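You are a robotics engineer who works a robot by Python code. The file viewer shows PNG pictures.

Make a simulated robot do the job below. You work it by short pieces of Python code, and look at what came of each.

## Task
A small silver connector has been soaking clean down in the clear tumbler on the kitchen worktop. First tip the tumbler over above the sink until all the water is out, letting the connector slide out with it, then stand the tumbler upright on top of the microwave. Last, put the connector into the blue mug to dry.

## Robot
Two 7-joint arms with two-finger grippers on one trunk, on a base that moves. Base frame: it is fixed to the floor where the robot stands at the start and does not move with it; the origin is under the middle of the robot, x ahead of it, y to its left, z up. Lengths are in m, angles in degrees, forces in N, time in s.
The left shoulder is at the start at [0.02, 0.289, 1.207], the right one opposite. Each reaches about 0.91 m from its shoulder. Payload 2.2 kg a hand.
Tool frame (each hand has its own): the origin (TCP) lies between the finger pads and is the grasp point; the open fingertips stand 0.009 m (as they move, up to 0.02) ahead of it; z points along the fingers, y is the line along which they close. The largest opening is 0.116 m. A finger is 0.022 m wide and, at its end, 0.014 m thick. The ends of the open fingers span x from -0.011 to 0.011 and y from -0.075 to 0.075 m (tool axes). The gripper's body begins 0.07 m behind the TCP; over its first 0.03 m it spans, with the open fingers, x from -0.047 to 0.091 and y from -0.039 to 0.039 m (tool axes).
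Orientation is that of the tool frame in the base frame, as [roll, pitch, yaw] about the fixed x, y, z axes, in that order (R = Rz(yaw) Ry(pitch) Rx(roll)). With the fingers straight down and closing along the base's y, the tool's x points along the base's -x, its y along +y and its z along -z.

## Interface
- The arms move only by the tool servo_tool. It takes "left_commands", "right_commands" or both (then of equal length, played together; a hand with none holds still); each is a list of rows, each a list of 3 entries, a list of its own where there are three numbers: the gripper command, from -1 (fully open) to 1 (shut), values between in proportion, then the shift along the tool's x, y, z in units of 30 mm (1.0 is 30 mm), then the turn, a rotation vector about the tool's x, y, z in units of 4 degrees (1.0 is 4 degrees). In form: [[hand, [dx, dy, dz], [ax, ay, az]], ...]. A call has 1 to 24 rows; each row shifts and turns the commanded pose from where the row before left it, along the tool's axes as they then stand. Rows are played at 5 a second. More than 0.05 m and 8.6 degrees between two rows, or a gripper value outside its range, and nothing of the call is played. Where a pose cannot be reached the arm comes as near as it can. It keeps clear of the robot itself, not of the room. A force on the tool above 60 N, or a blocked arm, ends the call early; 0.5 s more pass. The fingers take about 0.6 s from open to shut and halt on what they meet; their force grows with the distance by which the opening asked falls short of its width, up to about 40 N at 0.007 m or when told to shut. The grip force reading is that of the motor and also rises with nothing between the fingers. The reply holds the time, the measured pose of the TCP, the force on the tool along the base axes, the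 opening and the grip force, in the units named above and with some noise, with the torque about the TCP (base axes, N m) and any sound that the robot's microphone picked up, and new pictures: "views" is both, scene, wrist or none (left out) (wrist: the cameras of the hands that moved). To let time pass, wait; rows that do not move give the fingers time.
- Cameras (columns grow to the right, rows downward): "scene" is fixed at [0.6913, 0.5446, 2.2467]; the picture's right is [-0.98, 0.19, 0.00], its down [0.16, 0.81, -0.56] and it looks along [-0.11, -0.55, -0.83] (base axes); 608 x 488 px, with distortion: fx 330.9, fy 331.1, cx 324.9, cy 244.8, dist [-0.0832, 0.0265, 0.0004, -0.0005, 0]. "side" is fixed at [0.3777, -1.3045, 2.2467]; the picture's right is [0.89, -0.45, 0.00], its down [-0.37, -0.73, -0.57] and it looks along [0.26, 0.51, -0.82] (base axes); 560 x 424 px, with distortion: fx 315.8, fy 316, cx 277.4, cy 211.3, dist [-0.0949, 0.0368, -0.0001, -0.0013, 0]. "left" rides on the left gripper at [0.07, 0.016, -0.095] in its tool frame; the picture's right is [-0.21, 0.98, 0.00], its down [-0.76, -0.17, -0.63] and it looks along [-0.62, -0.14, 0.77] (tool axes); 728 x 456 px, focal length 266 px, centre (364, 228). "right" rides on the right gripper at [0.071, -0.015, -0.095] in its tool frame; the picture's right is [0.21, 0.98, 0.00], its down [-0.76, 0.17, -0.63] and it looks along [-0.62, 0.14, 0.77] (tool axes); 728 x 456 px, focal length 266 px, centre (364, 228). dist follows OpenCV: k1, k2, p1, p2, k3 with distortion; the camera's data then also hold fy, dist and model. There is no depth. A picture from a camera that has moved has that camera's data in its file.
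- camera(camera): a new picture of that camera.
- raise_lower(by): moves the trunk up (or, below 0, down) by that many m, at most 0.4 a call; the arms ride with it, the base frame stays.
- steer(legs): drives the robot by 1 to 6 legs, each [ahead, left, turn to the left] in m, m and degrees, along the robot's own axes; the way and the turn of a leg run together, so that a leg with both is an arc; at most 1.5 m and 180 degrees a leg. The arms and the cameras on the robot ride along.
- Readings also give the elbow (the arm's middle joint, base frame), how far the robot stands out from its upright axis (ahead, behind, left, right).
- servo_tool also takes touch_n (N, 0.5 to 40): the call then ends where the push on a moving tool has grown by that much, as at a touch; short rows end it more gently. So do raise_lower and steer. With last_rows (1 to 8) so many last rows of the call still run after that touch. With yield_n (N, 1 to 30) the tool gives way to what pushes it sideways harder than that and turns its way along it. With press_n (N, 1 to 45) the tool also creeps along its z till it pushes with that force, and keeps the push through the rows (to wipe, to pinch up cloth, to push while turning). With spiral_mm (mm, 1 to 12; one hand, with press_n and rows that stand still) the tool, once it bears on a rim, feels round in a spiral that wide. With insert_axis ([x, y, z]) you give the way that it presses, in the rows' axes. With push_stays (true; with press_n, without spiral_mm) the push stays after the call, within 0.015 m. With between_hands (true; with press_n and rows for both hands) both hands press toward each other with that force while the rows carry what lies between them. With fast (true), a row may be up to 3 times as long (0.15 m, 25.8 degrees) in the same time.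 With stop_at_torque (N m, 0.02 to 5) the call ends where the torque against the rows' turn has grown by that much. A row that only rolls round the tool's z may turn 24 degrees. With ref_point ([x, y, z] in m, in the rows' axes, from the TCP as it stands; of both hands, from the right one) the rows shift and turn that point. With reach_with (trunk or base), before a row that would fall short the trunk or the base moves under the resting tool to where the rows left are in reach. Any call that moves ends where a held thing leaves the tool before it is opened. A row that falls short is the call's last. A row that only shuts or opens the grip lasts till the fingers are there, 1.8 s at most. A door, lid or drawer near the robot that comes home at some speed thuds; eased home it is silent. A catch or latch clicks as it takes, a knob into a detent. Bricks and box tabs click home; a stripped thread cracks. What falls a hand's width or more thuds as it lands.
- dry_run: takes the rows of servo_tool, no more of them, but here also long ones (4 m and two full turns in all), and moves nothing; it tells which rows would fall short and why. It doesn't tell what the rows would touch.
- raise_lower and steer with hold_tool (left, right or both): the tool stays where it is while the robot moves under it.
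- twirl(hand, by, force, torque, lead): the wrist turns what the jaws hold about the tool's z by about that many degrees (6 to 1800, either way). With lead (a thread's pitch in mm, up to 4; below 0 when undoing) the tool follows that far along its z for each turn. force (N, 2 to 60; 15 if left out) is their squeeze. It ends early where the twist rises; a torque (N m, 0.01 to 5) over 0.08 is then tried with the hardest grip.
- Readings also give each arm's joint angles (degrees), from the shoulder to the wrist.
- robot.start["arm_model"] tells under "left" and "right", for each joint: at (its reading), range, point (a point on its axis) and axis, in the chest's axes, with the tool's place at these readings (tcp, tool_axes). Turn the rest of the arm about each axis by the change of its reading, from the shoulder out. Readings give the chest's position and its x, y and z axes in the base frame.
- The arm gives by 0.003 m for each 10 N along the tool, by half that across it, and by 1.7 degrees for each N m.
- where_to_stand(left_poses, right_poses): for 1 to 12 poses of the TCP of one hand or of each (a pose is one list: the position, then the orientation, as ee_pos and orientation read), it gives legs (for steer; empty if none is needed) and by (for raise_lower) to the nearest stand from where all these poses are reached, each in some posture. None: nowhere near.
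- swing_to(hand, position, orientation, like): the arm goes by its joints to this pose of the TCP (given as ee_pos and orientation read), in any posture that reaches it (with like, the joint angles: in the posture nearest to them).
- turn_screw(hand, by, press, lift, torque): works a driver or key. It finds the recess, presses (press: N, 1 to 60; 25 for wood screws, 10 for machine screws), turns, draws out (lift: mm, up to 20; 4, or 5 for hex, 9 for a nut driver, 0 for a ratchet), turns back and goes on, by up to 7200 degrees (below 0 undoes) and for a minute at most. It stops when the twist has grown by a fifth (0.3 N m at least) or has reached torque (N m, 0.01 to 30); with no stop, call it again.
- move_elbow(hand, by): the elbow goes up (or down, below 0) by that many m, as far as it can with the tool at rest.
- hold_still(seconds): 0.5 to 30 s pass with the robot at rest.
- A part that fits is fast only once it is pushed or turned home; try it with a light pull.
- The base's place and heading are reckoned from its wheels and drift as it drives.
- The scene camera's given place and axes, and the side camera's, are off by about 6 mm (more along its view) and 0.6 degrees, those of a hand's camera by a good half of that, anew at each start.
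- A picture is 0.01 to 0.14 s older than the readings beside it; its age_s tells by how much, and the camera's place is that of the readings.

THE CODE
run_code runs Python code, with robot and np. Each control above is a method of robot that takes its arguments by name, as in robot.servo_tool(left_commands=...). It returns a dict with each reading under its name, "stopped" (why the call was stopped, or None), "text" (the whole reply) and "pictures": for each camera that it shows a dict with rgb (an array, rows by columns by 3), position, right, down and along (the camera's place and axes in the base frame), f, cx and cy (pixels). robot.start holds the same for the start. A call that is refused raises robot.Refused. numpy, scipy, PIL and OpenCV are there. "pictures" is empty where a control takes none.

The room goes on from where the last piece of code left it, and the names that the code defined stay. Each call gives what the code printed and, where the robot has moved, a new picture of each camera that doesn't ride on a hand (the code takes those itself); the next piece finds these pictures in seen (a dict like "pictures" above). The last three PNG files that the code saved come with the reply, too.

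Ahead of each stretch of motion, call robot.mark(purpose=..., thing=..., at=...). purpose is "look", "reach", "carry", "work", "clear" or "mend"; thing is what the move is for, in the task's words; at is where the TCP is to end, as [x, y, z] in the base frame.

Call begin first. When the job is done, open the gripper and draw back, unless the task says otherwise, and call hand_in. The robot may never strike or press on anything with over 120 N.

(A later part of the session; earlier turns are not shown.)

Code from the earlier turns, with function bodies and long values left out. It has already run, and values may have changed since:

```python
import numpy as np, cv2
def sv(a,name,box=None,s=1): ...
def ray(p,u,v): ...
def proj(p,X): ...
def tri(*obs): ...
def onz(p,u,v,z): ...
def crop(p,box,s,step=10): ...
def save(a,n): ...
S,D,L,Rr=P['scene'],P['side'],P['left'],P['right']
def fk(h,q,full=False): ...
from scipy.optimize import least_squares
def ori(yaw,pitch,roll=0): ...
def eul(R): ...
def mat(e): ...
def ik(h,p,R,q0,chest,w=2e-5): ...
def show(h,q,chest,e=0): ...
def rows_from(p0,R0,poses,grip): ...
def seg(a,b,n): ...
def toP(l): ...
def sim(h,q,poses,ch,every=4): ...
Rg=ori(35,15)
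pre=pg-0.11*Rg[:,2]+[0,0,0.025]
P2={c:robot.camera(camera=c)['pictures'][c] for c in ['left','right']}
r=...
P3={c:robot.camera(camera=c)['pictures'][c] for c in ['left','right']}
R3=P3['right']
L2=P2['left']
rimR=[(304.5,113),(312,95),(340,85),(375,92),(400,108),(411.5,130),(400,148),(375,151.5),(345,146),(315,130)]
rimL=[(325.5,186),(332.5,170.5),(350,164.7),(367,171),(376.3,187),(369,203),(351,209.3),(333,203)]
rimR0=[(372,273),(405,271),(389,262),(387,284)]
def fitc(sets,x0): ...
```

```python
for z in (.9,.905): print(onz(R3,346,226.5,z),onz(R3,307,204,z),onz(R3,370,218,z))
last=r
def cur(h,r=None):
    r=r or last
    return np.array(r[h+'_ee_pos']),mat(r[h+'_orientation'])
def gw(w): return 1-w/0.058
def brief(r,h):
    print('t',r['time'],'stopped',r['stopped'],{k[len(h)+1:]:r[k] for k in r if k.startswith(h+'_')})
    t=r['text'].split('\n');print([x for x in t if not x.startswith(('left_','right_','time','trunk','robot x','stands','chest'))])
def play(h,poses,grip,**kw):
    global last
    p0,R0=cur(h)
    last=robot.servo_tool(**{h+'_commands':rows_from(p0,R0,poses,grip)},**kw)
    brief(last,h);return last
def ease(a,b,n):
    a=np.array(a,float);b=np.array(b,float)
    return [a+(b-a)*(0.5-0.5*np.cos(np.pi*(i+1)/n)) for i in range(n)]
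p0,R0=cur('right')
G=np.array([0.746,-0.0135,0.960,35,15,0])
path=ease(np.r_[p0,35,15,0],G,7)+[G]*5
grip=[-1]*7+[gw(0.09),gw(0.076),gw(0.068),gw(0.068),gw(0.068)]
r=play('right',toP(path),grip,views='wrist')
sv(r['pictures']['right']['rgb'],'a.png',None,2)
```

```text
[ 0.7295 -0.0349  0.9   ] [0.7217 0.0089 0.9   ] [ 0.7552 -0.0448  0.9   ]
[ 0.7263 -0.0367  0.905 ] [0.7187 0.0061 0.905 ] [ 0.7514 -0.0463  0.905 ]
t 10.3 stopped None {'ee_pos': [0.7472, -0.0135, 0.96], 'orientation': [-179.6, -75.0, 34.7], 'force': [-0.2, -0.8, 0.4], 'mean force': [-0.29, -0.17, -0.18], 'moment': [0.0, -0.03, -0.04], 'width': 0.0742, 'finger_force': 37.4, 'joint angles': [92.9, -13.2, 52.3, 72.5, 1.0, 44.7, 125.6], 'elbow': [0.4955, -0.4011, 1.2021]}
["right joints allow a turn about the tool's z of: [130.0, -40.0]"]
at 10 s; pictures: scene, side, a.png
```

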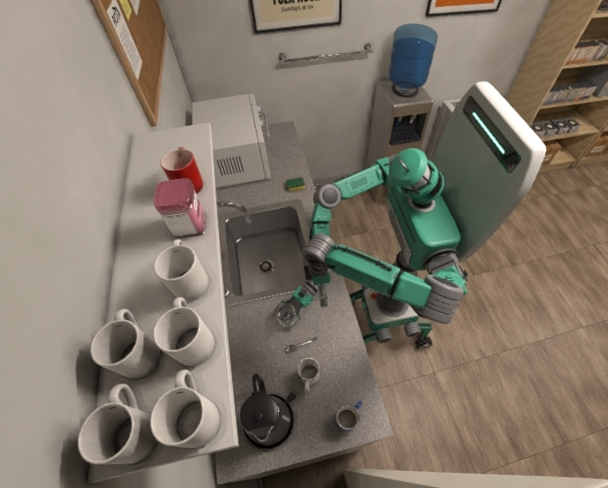

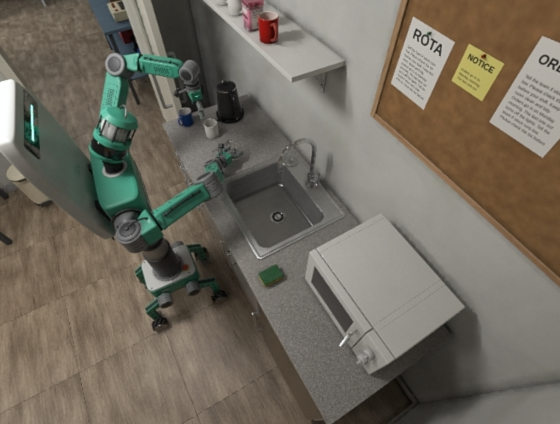

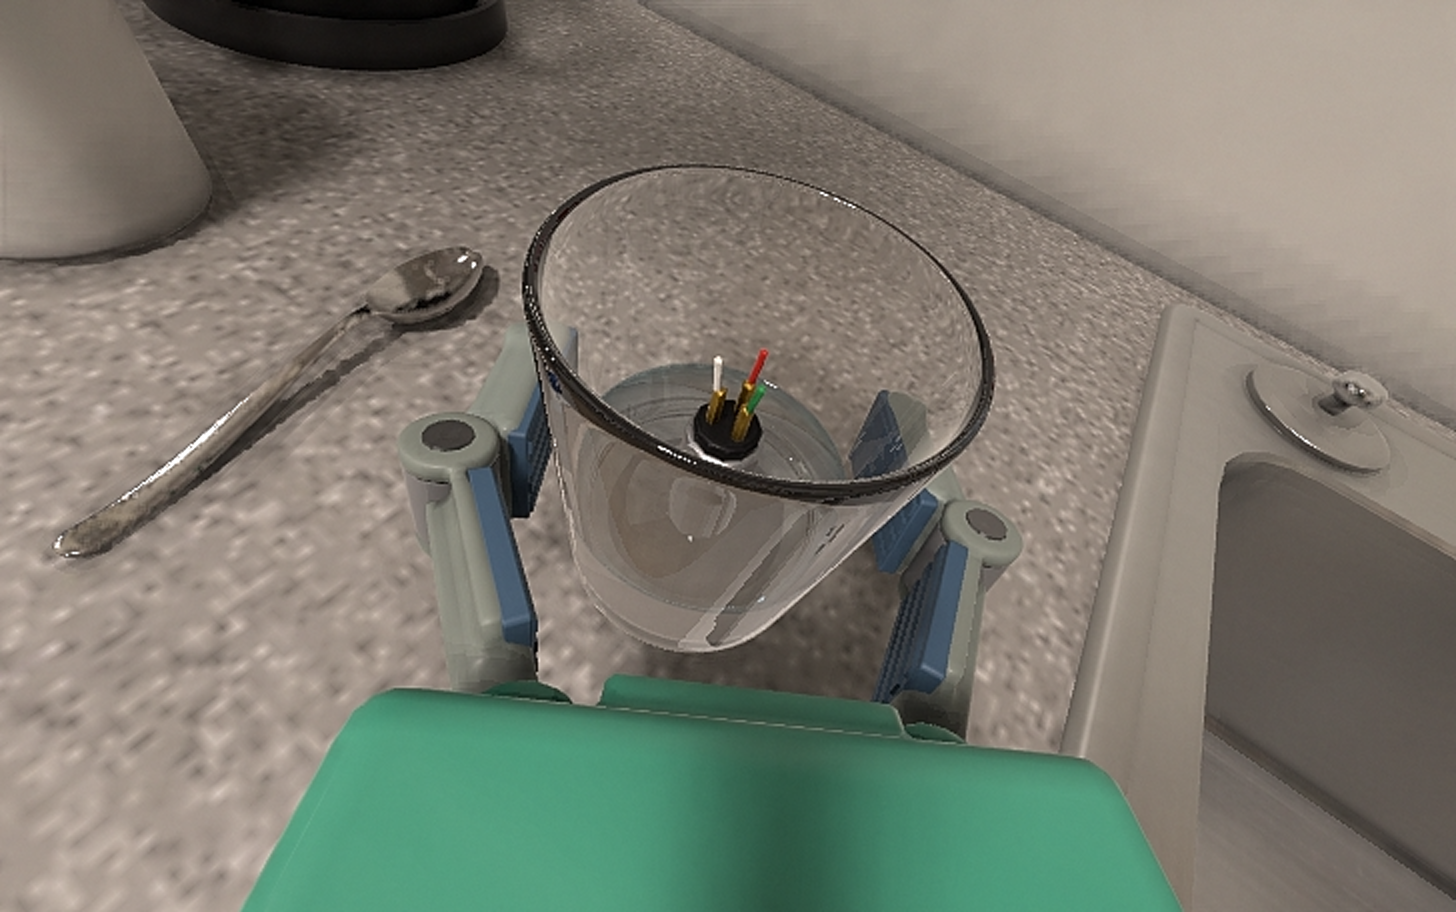

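```python
Pg=r['pictures']['right'];Rgrasp=cur('right')[1];pgrasp=cur('right')[0]
R2=P2['right']
save(crop(R2,(170,80,490,330),4,20),'a.png')
print('drain',tri((R2,333.3,186),(L2,222.5,190)))
print('corner',tri((R2,473,139),(L2,229,66)))
print('plug',tri((R2,385.5,287),(L2,305,283),(R3,580,164),(Pg,678,193)))
for uv in [(215,135),(232,118),(300,127),(430,152),(443,170),(407,262),(390,274),(245,258),(236,245)]: print(onz(R2,*uv,.906))
for uv in [(252,125),(262,214),(392,231),(418,150)]: print('floor',onz(R2,*uv,.738))
```

```text
drain (array([ 0.8251, -0.3997,  0.7401]), [0.0031, 0.0031])
corner (array([ 0.562 , -0.1515,  0.9138]), [0.0038, 0.0038])
plug (array([ 1.0218, -0.1999,  0.9286]), [0.0057, 0.0043, 0.0034, 0.0051])
[ 0.6672 -0.6383  0.906 ]
[ 0.6271 -0.6033  0.906 ]
[ 0.6168 -0.4789  0.906 ]
[ 0.6109 -0.2204  0.906 ]
[ 0.6424 -0.1792  0.906 ]
[ 0.9241 -0.1663  0.906 ]
[ 0.9819 -0.1986  0.906 ]
[ 1.0039 -0.6025  0.906 ]
[ 0.959  -0.6225  0.906 ]
floor [ 0.7003 -0.6239  0.738 ]
floor [ 0.9781 -0.6057  0.738 ]
floor [ 0.9573 -0.1858  0.738 ]
floor [ 0.6734 -0.196   0.738 ]
at 10 s; pictures: a.png
```

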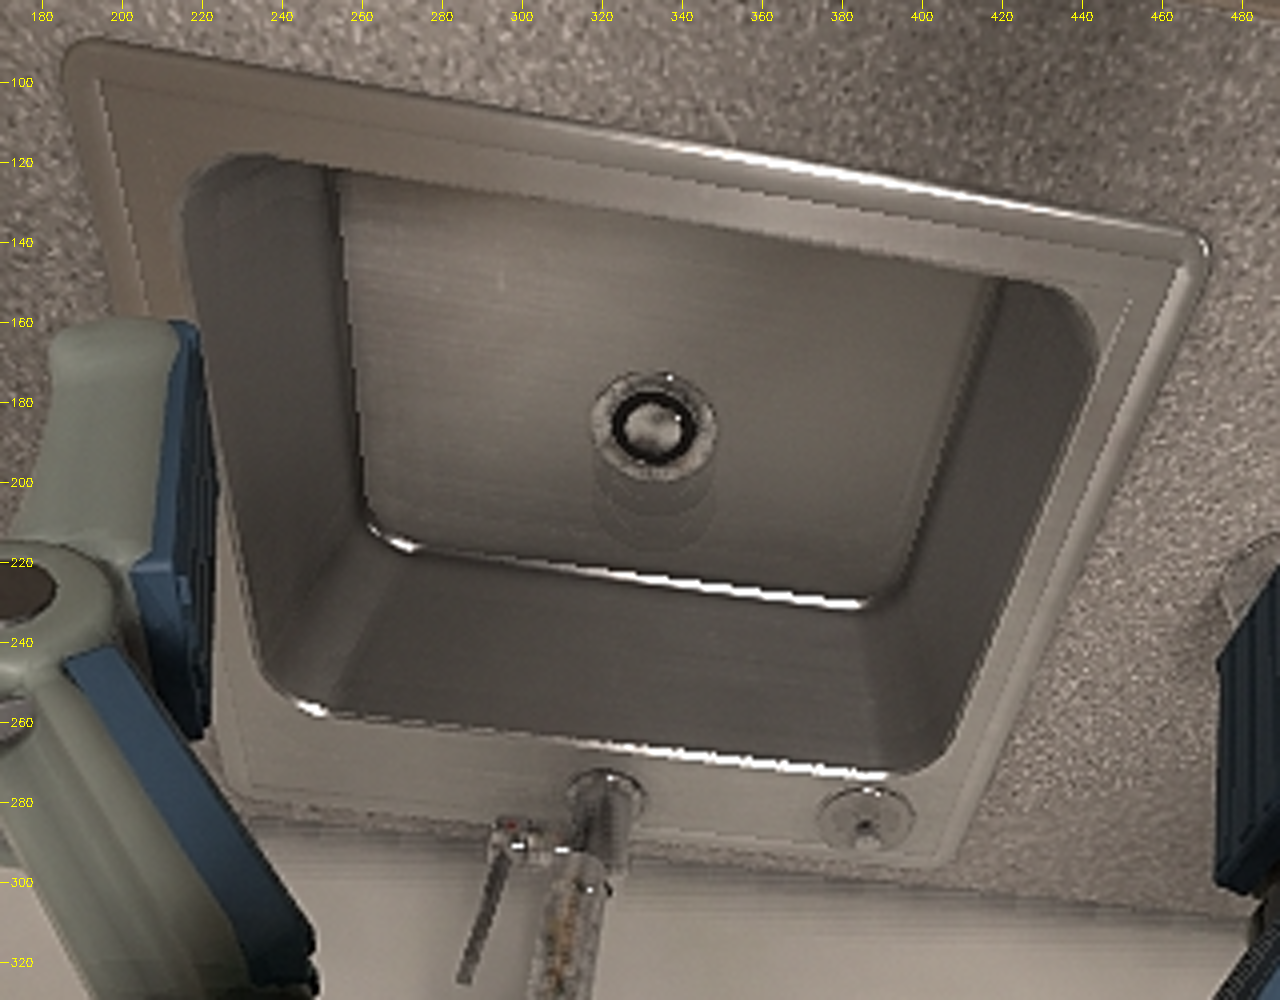

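```python
ca,sa=np.cos(np.radians(2.9)),np.sin(np.radians(2.9))
def dworld(X):
    X=np.atleast_2d(X);d=X[:,:2]-[0.803,-0.401]
    u=d[:,0]*ca+d[:,1]*sa;v=-d[:,0]*sa+d[:,1]*ca
    q=np.stack([abs(u)-(0.188-.04),abs(v)-(0.226-.04)],1)
    sd=np.linalg.norm(np.maximum(q,0),axis=1)+np.minimum(q.max(1),0)-.04
    ins=np.maximum(-sd,0);up=np.maximum(X[:,2]-0.912,0)
    out=np.maximum(-0.32-u,0)
    dd=np.sqrt(np.maximum(ins,out)**2+up**2)
    dd=np.minimum(dd,X[:,2]-0.738)
    tap=np.array([[0.85,-0.4,z] for z in (1.10,1.13,1.16)]+[[0.94-.09*np.cos(t),-0.4,1.17+.09*np.sin(t)] for t in np.linspace(0,np.pi,12)])
    dt=np.linalg.norm(X[:,None]-tap[None],axis=2).min(1)-0.015
    mw=np.linalg.norm(np.maximum(np.abs(X-[0.93,-1.085,1.03])-[0.195,0.24,0.137],0),axis=1)
    return np.minimum(np.minimum(dd,dt),mw)
hb=np.array([[x,y,z] for x in np.linspace(-.047,.091,5) for y in (-.042,0,.042) for z in (-.07,-.1,-.13)]+[[x,y,z] for x in (-.012,.012) for y in (-.07,.07) for z in (.015,-.03,-.06)])
cupT=np.array([Rgrasp.T@np.array([rr*np.cos(t),rr*np.sin(t),h]) for rr,h in ((.039,.04),(.033,-.058)) for t in np.linspace(0,2*np.pi,36,endpoint=False)])
aT=Rgrasp.T@np.array([0,0,1.])
def check(h,q,path,ch,cup=True,every=1):
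    q=np.array(q,float)
    for i,v in enumerate(path):
        p,R=v[:3],ori(*v[3:]);q,e=ik(h,p,R,q,ch)
        _,_,pts,ax=fk(h,q,True);w=pts[5]+ch;el=pts[3]+ch
        fa=dworld(np.array([w+(el-w)*t for t in np.linspace(0,1,12)])).min()
        ha=dworld(np.array([p+(w-p)*t for t in np.linspace(.6,1,6)])).min()
        C=cupT@R.T+p;a=R@aT;lip=C[:36][np.argmin(C[:36,2])]
        if i%every==0: print(i,np.round(q).astype(int),'e%.3f'%e,'fore %.3f handax %.3f body %.3f'%(fa,ha,dworld(hb@R.T+p).min()),('cup %.3f tilt %.0f dir %.0f'%(dworld(C).min(),np.degrees(np.arccos(np.clip(a[2],-1,1))),np.degrees(np.arctan2(a[1],a[0]))),lip.round(3)) if cup else '')
    return q
from scipy.interpolate import PchipInterpolator
def spl(K,ns):
    t=np.r_[0,np.cumsum(ns)];K=np.array(K,float)
    f=PchipInterpolator(np.r_[-1,t,t[-1]+1],np.vstack([K[0],K,K[-1]]))
    return list(f(np.arange(1,t[-1]+1)))
ch=np.array(last['chest position'])
K=[np.r_[pgrasp,35,15,0],[0.748,-0.035,1.005,35,15,0],[0.775,-0.26,1.005,41,16,0],[0.805,-0.335,0.93,47,24,-25],[0.812,-0.345,0.868,50,29,-65]]
pathA=spl(K,[4,8,6,6])
K2=[K[-1],[0.812,-0.345,0.84,50,31,-100],[0.812,-0.345,0.838,50,30,-125],[0.812,-0.345,0.843,50,28,-145]]
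pathB=spl(K2,[10,7,5])
check('right',last['right_joint angles'],pathA+pathB,ch)
rows=rows_from(*cur('right'),toP((pathA+pathB)[1::2]),gw(.068))
print(robot.dry_run(right_commands=rows)['text'])
```

```text
0 [ 93 -13  52  72   2  44 125] e0.000 fore 0.109 handax 0.087 body 0.028 ('cup 0.000 tilt 0 dir 125', array([0.728, 0.019, 1.007]))
1 [ 95 -12  53  75   3  44 125] e0.000 fore 0.124 handax 0.103 body 0.043 ('cup 0.012 tilt 0 dir 125', array([0.728, 0.014, 1.022]))
2 [ 98 -11  53  77   4  44 124] e0.000 fore 0.140 handax 0.118 body 0.059 ('cup 0.028 tilt 0 dir 125', array([0.728, 0.007, 1.038]))
3 [ 99  -9  53  79   4  44 125] e0.000 fore 0.147 handax 0.125 body 0.066 ('cup 0.035 tilt 0 dir 125', array([ 7.290e-01, -1.000e-03,  1.045e+00]))
4 [ 99  -7  53  81   3  45 125] e0.000 fore 0.147 handax 0.125 body 0.066 ('cup 0.035 tilt 0 dir 116', array([ 0.729, -0.015,  1.045]))
5 [100  -4  53  85   0  44 126] e0.000 fore 0.147 handax 0.125 body 0.066 ('cup 0.035 tilt 0 dir 93', array([ 0.751, -0.034,  1.045]))
6 [100   1  53  89  -3  44 127] e0.000 fore 0.147 handax 0.126 body 0.066 ('cup 0.035 tilt 0 dir 71', array([ 0.767, -0.067,  1.045]))
7 [101   6  52  92  -7  42 128] e0.000 fore 0.148 handax 0.129 body 0.066 ('cup 0.035 tilt 0 dir 59', array([ 0.776, -0.104,  1.045]))
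8 [101  12  52  95 -12  40 129] e0.000 fore 0.148 handax 0.139 body 0.067 ('cup 0.035 tilt 0 dir 52', array([ 0.786, -0.143,  1.045]))
9 [101  17  51  97 -16  36 130] e0.000 fore 0.149 handax 0.141 body 0.077 ('cup 0.035 tilt 1 dir 49', array([ 0.79 , -0.177,  1.045]))
10 [101  22  52  98 -21  33 131] e0.000 fore 0.149 handax 0.143 body 0.077 ('cup 0.045 tilt 1 dir 48', array([ 0.799, -0.21 ,  1.044]))
11 [100  25  52  98 -24  30 132] e0.000 fore 0.150 handax 0.145 body 0.080 ('cup 0.062 tilt 1 dir 47', array([ 0.803, -0.231,  1.044]))
12 [ 99  28  53  97 -28  26 132] e0.000 fore 0.149 handax 0.144 body 0.082 ('cup 0.076 tilt 2 dir 79', array([ 0.789, -0.238,  1.04 ]))
13 [ 98  29  53  95 -32  22 132] e0.000 fore 0.144 handax 0.141 body 0.073 ('cup 0.092 tilt 5 dir 99', array([ 0.779, -0.251,  1.027]))
14 [ 97  31  54  92 -38  18 131] e0.000 fore 0.137 handax 0.135 body 0.065 ('cup 0.095 tilt 9 dir 108', array([ 0.775, -0.266,  1.009]))
15 [ 94  32  55  90 -44  14 129] e0.000 fore 0.130 handax 0.129 body 0.064 ('cup 0.099 tilt 15 dir 113', array([ 0.778, -0.277,  0.988]))
16 [ 92  32  57  87 -50  11 128] e0.000 fore 0.123 handax 0.122 body 0.069 ('cup 0.108 tilt 20 dir 117', array([ 0.779, -0.285,  0.968]))
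17 [ 89  33  60  85 -56   7 125] e0.000 fore 0.117 handax 0.117 body 0.078 ('cup 0.116 tilt 25 dir 121', array([ 0.778, -0.29 ,  0.95 ]))
18 [ 86  33  63  83 -62   5 122] e0.000 fore 0.112 handax 0.112 body 0.085 ('cup 0.113 tilt 31 dir 125', array([ 0.777, -0.293,  0.931]))
19 [ 82  34  68  80 -69   1 116] e0.000 fore 0.106 handax 0.106 body 0.088 ('cup 0.100 tilt 39 dir 130', array([ 0.774, -0.297,  0.91 ]))
20 [ 77  34  75  78 -73  -4 106] e0.000 fore 0.099 handax 0.102 body 0.081 ('cup 0.089 tilt 47 dir 134', array([ 0.772, -0.301,  0.889]))
21 [ 72  34  81  76 -74  -8  95] e0.000 fore 0.092 handax 0.098 body 0.067 ('cup 0.080 tilt 54 dir 138', array([ 0.77 , -0.306,  0.871]))
22 [ 70  34  84  75 -74 -10  87] e0.000 fore 0.086 handax 0.096 body 0.056 ('cup 0.075 tilt 59 dir 141', array([ 0.77 , -0.31 ,  0.858]))
23 [ 69  34  86  75 -74 -11  84] e0.000 fore 0.084 handax 0.095 body 0.053 ('cup 0.073 tilt 61 dir 142', array([ 0.77 , -0.312,  0.853]))
24 [ 69  34  86  75 -75 -11  83] e0.000 fore 0.083 handax 0.095 body 0.052 ('cup 0.073 tilt 62 dir 142', array([ 0.77 , -0.312,  0.852]))
25 [ 69  33  86  74 -75 -11  81] e0.000 fore 0.082 handax 0.094 body 0.050 ('cup 0.072 tilt 63 dir 143', array([ 0.769, -0.313,  0.848]))
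26 [ 68  33  87  74 -76 -12  79] e0.000 fore 0.080 handax 0.093 body 0.047 ('cup 0.070 tilt 66 dir 144', array([ 0.769, -0.315,  0.843]))
27 [ 67  33  87  74 -76 -12  75] e0.000 fore 0.077 handax 0.092 body 0.045 ('cup 0.069 tilt 69 dir 146', array([ 0.769, -0.317,  0.837]))
28 [ 67  33  88  73 -77 -13  71] e0.000 fore 0.074 handax 0.090 body 0.044 ('cup 0.068 tilt 73 dir 148', array([ 0.769, -0.319,  0.829]))
29 [ 66  32  89  73 -78 -13  66] e0.000 fore 0.071 handax 0.089 body 0.043 ('cup 0.067 tilt 76 dir 150', array([ 0.769, -0.322,  0.822]))
30 [ 65  32  90  72 -78 -14  61] e0.000 fore 0.069 handax 0.088 body 0.040 ('cup 0.066 tilt 80 dir 152', array([ 0.77 , -0.326,  0.815]))
31 [ 65  32  91  72 -79 -14  57] e0.000 fore 0.066 handax 0.087 body 0.037 ('cup 0.067 tilt 84 dir 154', array([ 0.774, -0.323,  0.809]))
32 [ 64  32  91  71 -79 -14  52] e0.000 fore 0.065 handax 0.086 body 0.035 ('cup 0.066 tilt 88 dir 156', array([ 0.775, -0.326,  0.804]))
33 [ 64  32  92  71 -80 -15  48] e0.000 fore 0.064 handax 0.086 body 0.033 ('cup 0.063 tilt 91 dir 158', array([ 0.776, -0.329,  0.801]))
34 [ 63  32  93  71 -80 -15  45] e0.000 fore 0.063 handax 0.086 body 0.033 ('cup 0.060 tilt 94 dir 160', array([ 0.777, -0.331,  0.798]))
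35 [ 63  32  93  71 -80 -15  41] e0.000 fore 0.062 handax 0.085 body 0.033 ('cup 0.058 tilt 96 dir 162', array([ 0.779, -0.333,  0.796]))
36 [ 62  32  94  71 -80 -15  37] e0.000 fore 0.061 handax 0.085 body 0.033 ('cup 0.056 tilt 99 dir 164', array([ 0.78 , -0.336,  0.794]))
37 [ 62  32  94  71 -81 -16  34] e0.000 fore 0.060 handax 0.085 body 0.034 ('cup 0.054 tilt 102 dir 166', array([ 0.782, -0.338,  0.792]))
38 [ 61  32  95  71 -81 -16  30] e0.000 fore 0.059 handax 0.084 body 0.034 ('cup 0.052 tilt 105 dir 168', array([ 0.784, -0.341,  0.79 ]))
39 [ 61  32  96  71 -81 -16  26] e0.000 fore 0.058 handax 0.083 body 0.035 ('cup 0.051 tilt 108 dir 170', array([ 0.786, -0.343,  0.789]))
40 [ 61  32  97  71 -81 -16  21] e0.000 fore 0.057 handax 0.083 body 0.037 ('cup 0.050 tilt 111 dir 172', array([ 0.789, -0.339,  0.788]))
41 [ 60  32  98  71 -81 -16  16] e0.000 fore 0.056 handax 0.082 body 0.040 ('cup 0.049 tilt 114 dir 175', array([ 0.792, -0.342,  0.787]))
42 [ 59  32  99  71 -81 -16  10] e0.000 fore 0.054 handax 0.082 body 0.042 ('cup 0.049 tilt 118 dir 179', array([ 0.795, -0.345,  0.787]))
43 [ 59  32 100  71 -81 -16   5] e0.000 fore 0.053 handax 0.081 body 0.042 ('cup 0.049 tilt 122 dir -177', array([ 0.799, -0.348,  0.787]))
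44 [ 58  32 101  71 -81 -16   0] e0.000 fore 0.053 handax 0.080 body 0.042 ('cup 0.050 tilt 124 dir -174', array([ 0.801, -0.343,  0.788]))
45 [ 58  32 101  71 -81 -16  -1] e0.000 fore 0.052 handax 0.080 body 0.042 ('cup 0.050 tilt 125 dir -173', array([ 0.802, -0.344,  0.788]))
every row is in reach
at 10 s; pictures: scene, side
```

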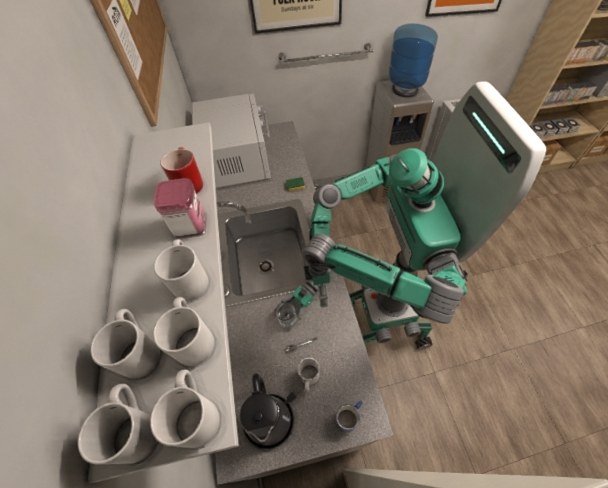

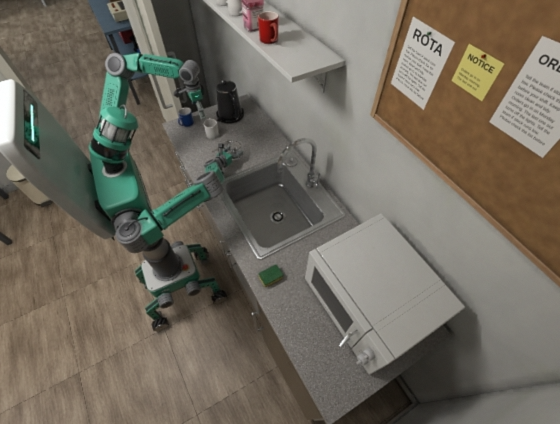

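```python
K=[np.r_[pgrasp,35,15,0],[0.748,-0.035,1.005,35,15,0],[0.775,-0.25,1.005,43,16,0],[0.805,-0.318,0.935,51,23,-22],[0.815,-0.328,0.875,55,28,-58]]
pathA=spl(K,[4,8,6,6])
K2=[K[-1],[0.815,-0.328,0.84,56,31,-100],[0.815,-0.328,0.838,56,30,-125],[0.815,-0.328,0.843,56,28,-145]]
pathB=spl(K2,[10,7,5])
check('right',last['right_joint angles'],pathA+pathB,ch,every=5)
t=robot.dry_run(right_commands=rows_from(*cur('right'),toP((pathA+pathB)[1::2]),gw(.068)))['text'];print(t)
if 'every row is in reach' in t:
    robot.mark(purpose='carry',thing='clear tumbler',at=[0.815,-0.328,0.875])
    r=play('right',toP(pathA),gw(.068),views='wrist')
    sv(r['pictures']['right']['rgb'],'a.png',None,2)
    sv(robot.camera(camera='left')['pictures']['left']['rgb'],'b.png',None,2)
```

```text
0 [ 93 -13  52  72   2  44 125] e0.000 fore 0.109 handax 0.087 body 0.028 ('cup 0.000 tilt 0 dir 125', array([0.728, 0.019, 1.007]))
5 [100  -4  53  85   0  44 126] e0.000 fore 0.147 handax 0.125 body 0.066 ('cup 0.035 tilt 0 dir 92', array([ 0.751, -0.033,  1.045]))
10 [100  21  53  96 -22  31 131] e0.000 fore 0.150 handax 0.144 body 0.077 ('cup 0.041 tilt 1 dir 49', array([ 0.798, -0.201,  1.044]))
15 [ 90  32  62  88 -48   9 130] e0.000 fore 0.133 handax 0.133 body 0.069 ('cup 0.105 tilt 13 dir 116', array([ 0.775, -0.263,  0.993]))
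20 [ 69  33  89  75 -65 -13  94] e0.000 fore 0.101 handax 0.113 body 0.093 ('cup 0.094 tilt 42 dir 137', array([ 0.772, -0.286,  0.901]))
25 [ 64  31  96  70 -67 -19  72] e0.000 fore 0.085 handax 0.108 body 0.063 ('cup 0.075 tilt 58 dir 146', array([ 0.77 , -0.297,  0.86 ]))
30 [ 60  29 100  67 -71 -23  47] e0.000 fore 0.069 handax 0.104 body 0.042 ('cup 0.067 tilt 79 dir 157', array([ 0.771, -0.312,  0.818]))
35 [ 58  28 103  65 -73 -25  24] e0.000 fore 0.061 handax 0.102 body 0.033 ('cup 0.058 tilt 97 dir 168', array([ 0.781, -0.32 ,  0.796]))
40 [ 56  27 107  65 -75 -26   5] e0.000 fore 0.055 handax 0.100 body 0.037 ('cup 0.050 tilt 111 dir 178', array([ 0.791, -0.324,  0.788]))
45 [ 54  27 111  66 -75 -26 -17] e0.000 fore 0.051 handax 0.098 body 0.051 ('cup 0.050 tilt 125 dir -167', array([ 0.805, -0.328,  0.788]))
every row is in reach
t 13.0 stopped stopped in row 12 (right hand): the held thing left the tool; the commanded pose is now the measured one {'ee_pos': [0.7628, -0.1958, 1.0046], 'orientation': [-178.3, -74.3, 38.4], 'force': [-1.0, 0.1, 0.1], 'moment': [0.0, 0.0, -0.04], 'width': 0.0641, 'finger_force': 0.9, 'joint angles': [100.5, 16.0, 52.2, 96.5, -16.7, 36.6, 130.1], 'elbow': [0.5033, -0.5828, 1.2534]}
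["right joints allow a turn about the tool's z of: [170.0, -120.0]", 'stopped in row 12 (right hand): the held thing left the tool; the commanded pose is now the measured one']
at 14 s; pictures: scene, side, a.png, b.png
```

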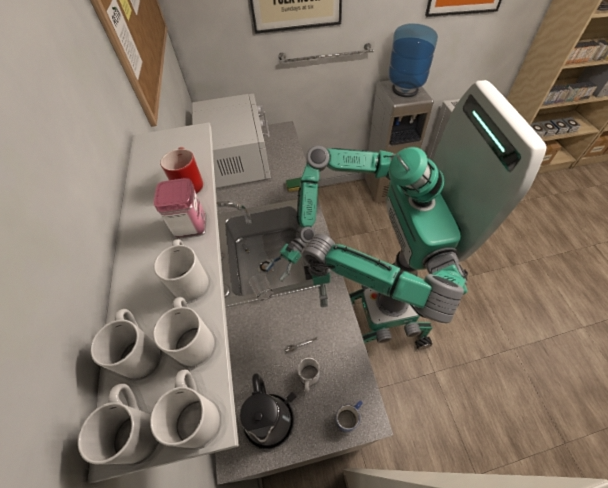

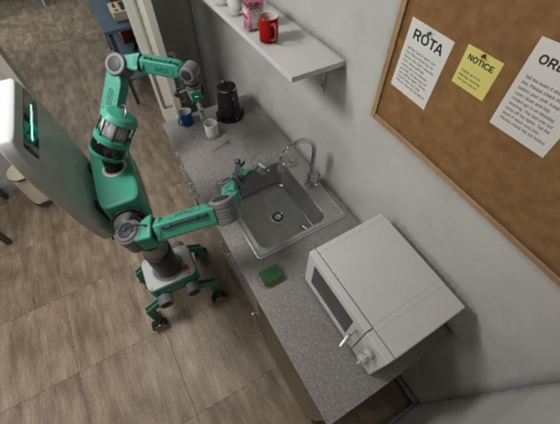

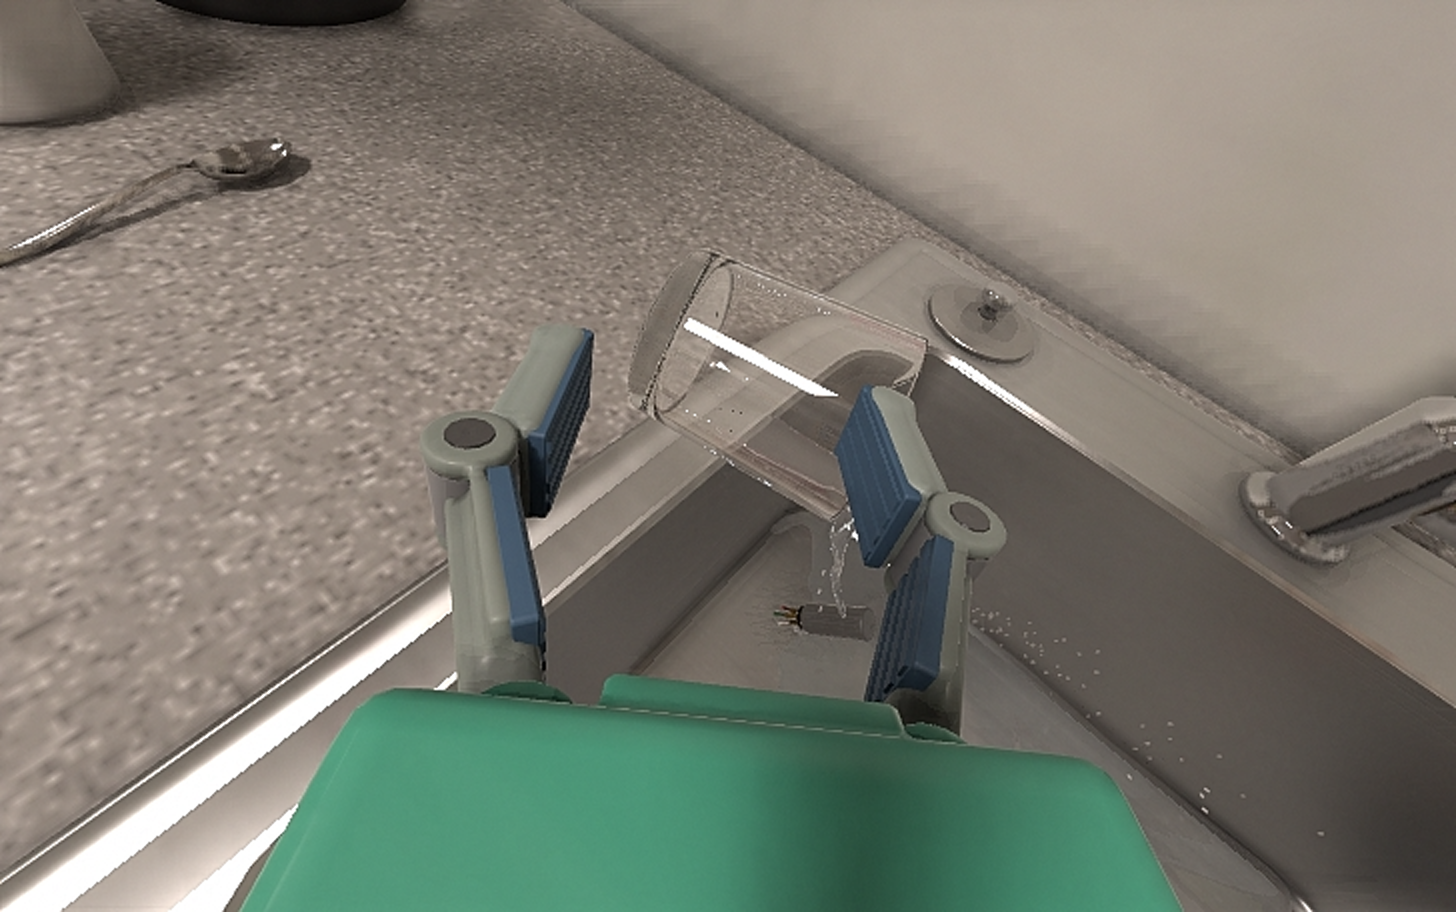

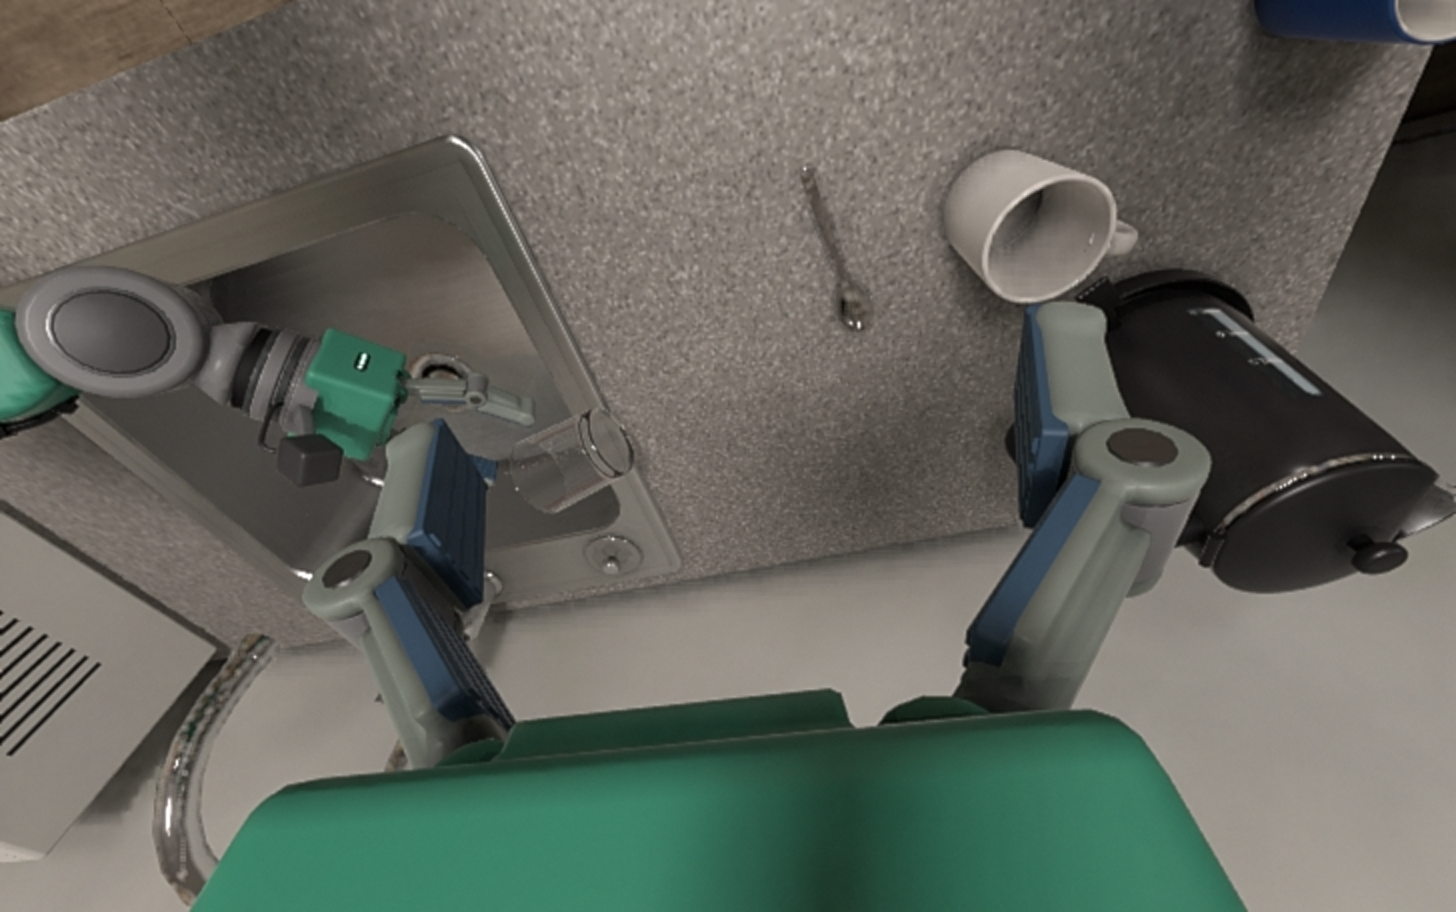

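```python
print(r['text'])
P4={c:robot.camera(camera=c)['pictures'][c] for c in ['scene','side','left','right']}
sv(P4['right']['rgb'],'a.png',None,2)
save(crop(P4['left'],(200,160,360,300),7,10),'b.png')
save(np.hstack([crop(P4['scene'],(220,240,310,330),7,10),crop(P4['side'],(230,135,320,225),7,10)]),'c.png')
```

```text
time: 13.0
left_ee_pos: [0.612, 0.0388, 1.2613]
left_orientation: [-180.0, -0.1, -180.0]
left_force: [-0.1, 0.1, 0.0]
left_moment: [-0.01, 0.0, 0.0]
left_width: 0.1144
left_finger_force: 0.0
left_joint angles: [148.7, 31.1, 46.6, 92.6, -43.1, -85.9, 40.3]
left_elbow: [0.3339, 0.2385, 1.4731]
right_ee_pos: [0.7628, -0.1958, 1.0046]
right_orientation: [-178.3, -74.3, 38.4]
right_force: [-1.0, 0.1, 0.1]
right_moment: [0.0, 0.0, -0.04]
right_width: 0.0641
right_finger_force: 0.9
right_joint angles: [100.5, 16.0, 52.2, 96.5, -16.7, 36.6, 130.1]
right_elbow: [0.5033, -0.5828, 1.2534]
right joints allow a turn about the tool's z of: [170.0, -120.0]
trunk travel left (down, up): [-0.352, 0.138]
robot x, y, heading: [0.1302, -0.2177, 0.0]
stands out: [0.68, 0.312, 0.544, 0.439]
chest position: [0.1345, -0.2159, 1.2069]
chest axes: [[1.0, -0.0014, -0.0047], [0.0014, 1.0, -0.0017], [0.0047, 0.0017, 1.0]]
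stopped in row 12 (right hand): the held thing left the tool; the commanded pose is now the measured one
at 17 s; pictures: a.png, b.png, c.png
```

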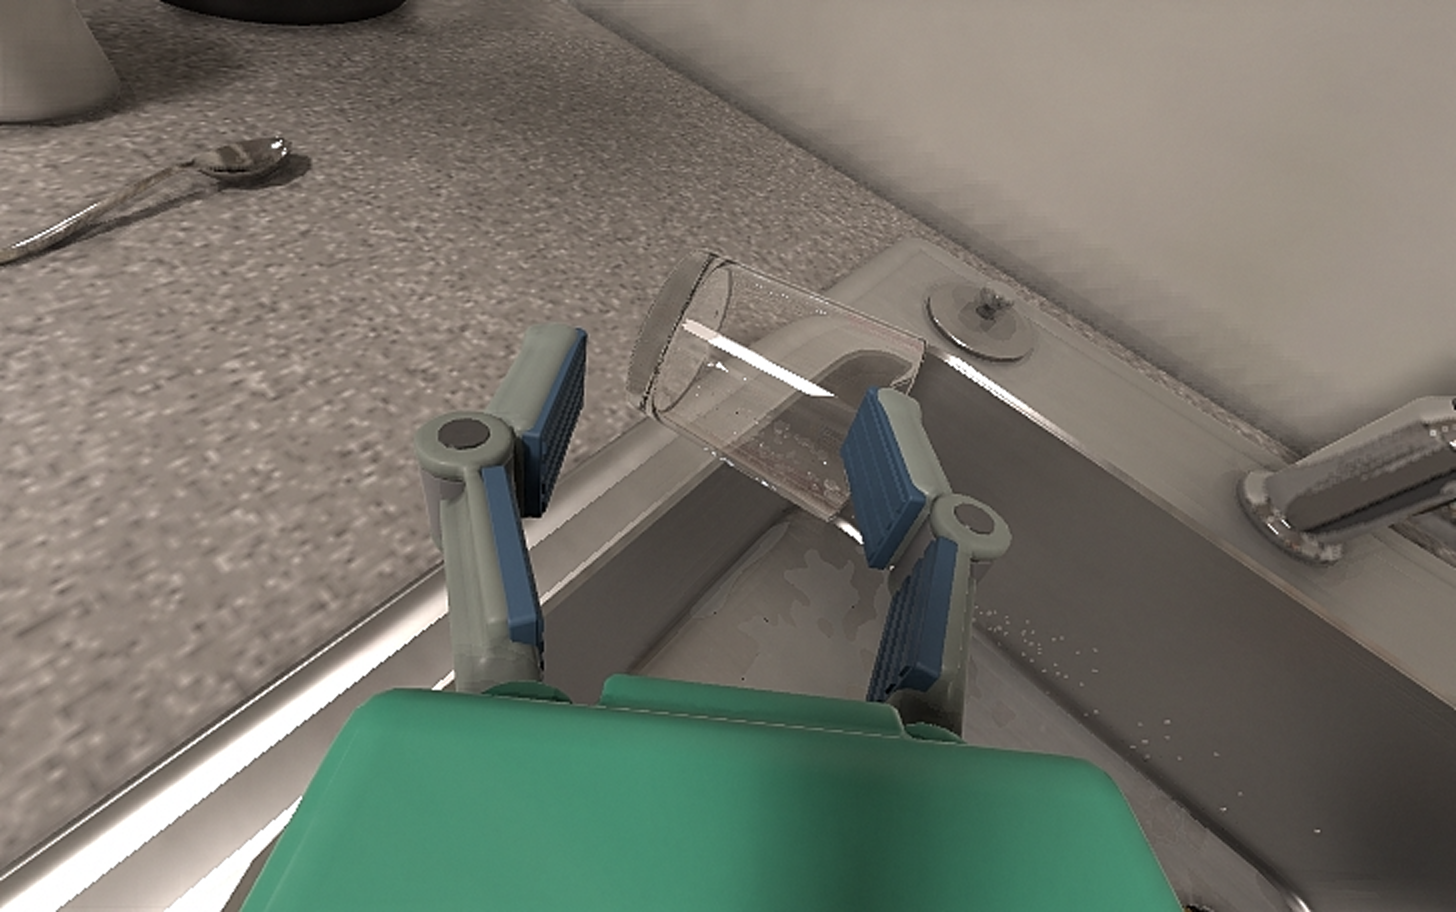

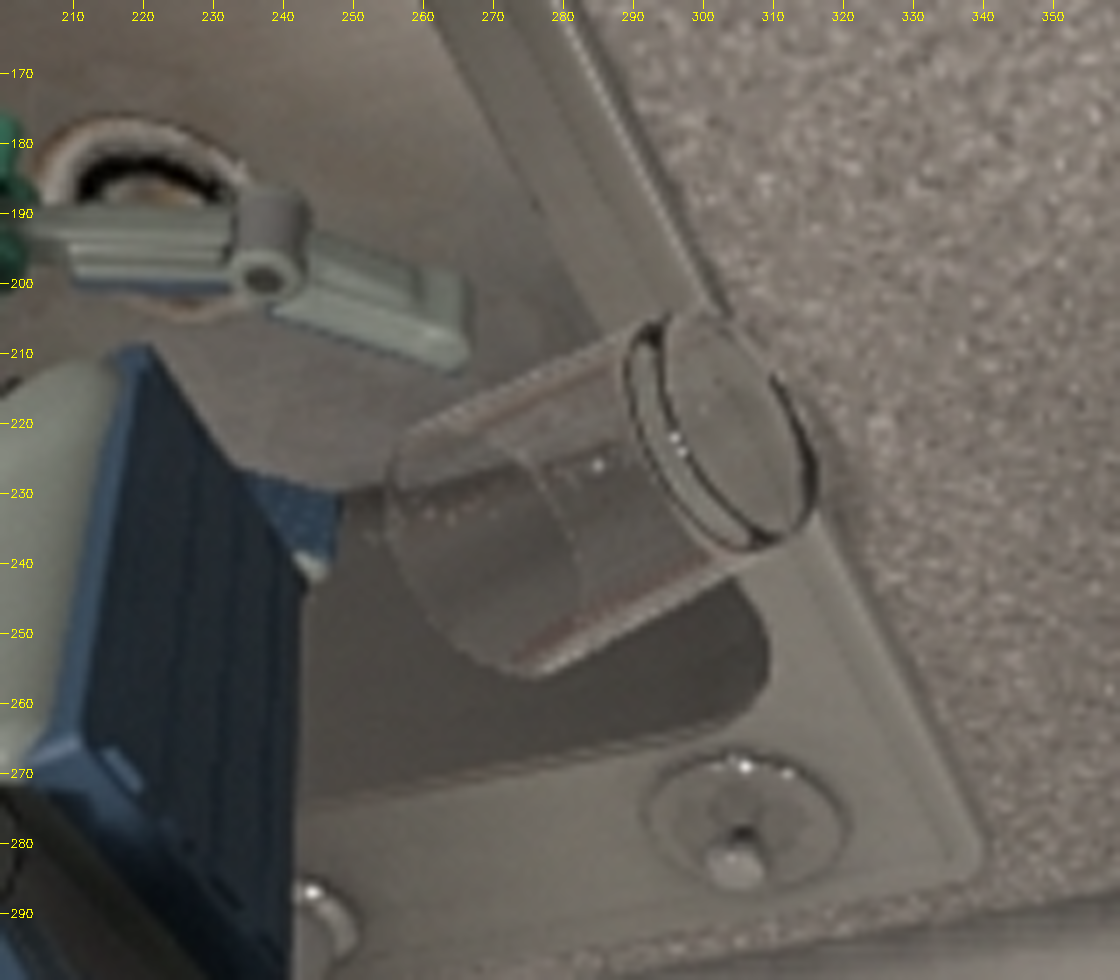

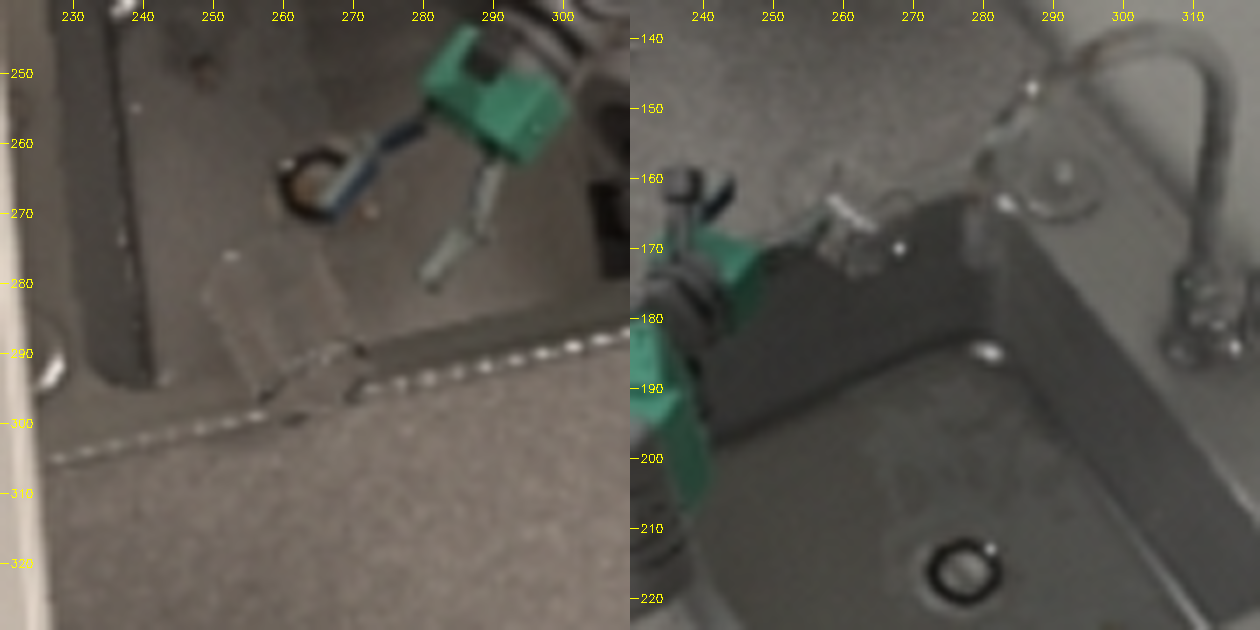

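```python
R4,L4=P4['right'],P4['left']
save(crop(R4,(300,110,480,280),6,10),'a.png')
save(crop(Pg,(190,60,530,350),3,20),'b.png')
print('conn',onz(P4['scene'],248.5,249.5,.747))
save(np.hstack([crop(P4['scene'],(225,225,275,275),12,10),crop(P4['side'],(275,195,325,245),12,10)]),'c.png')
```

```text
conn [ 0.9087 -0.5034  0.747 ]
at 17 s; pictures: a.png, b.png, c.png
```

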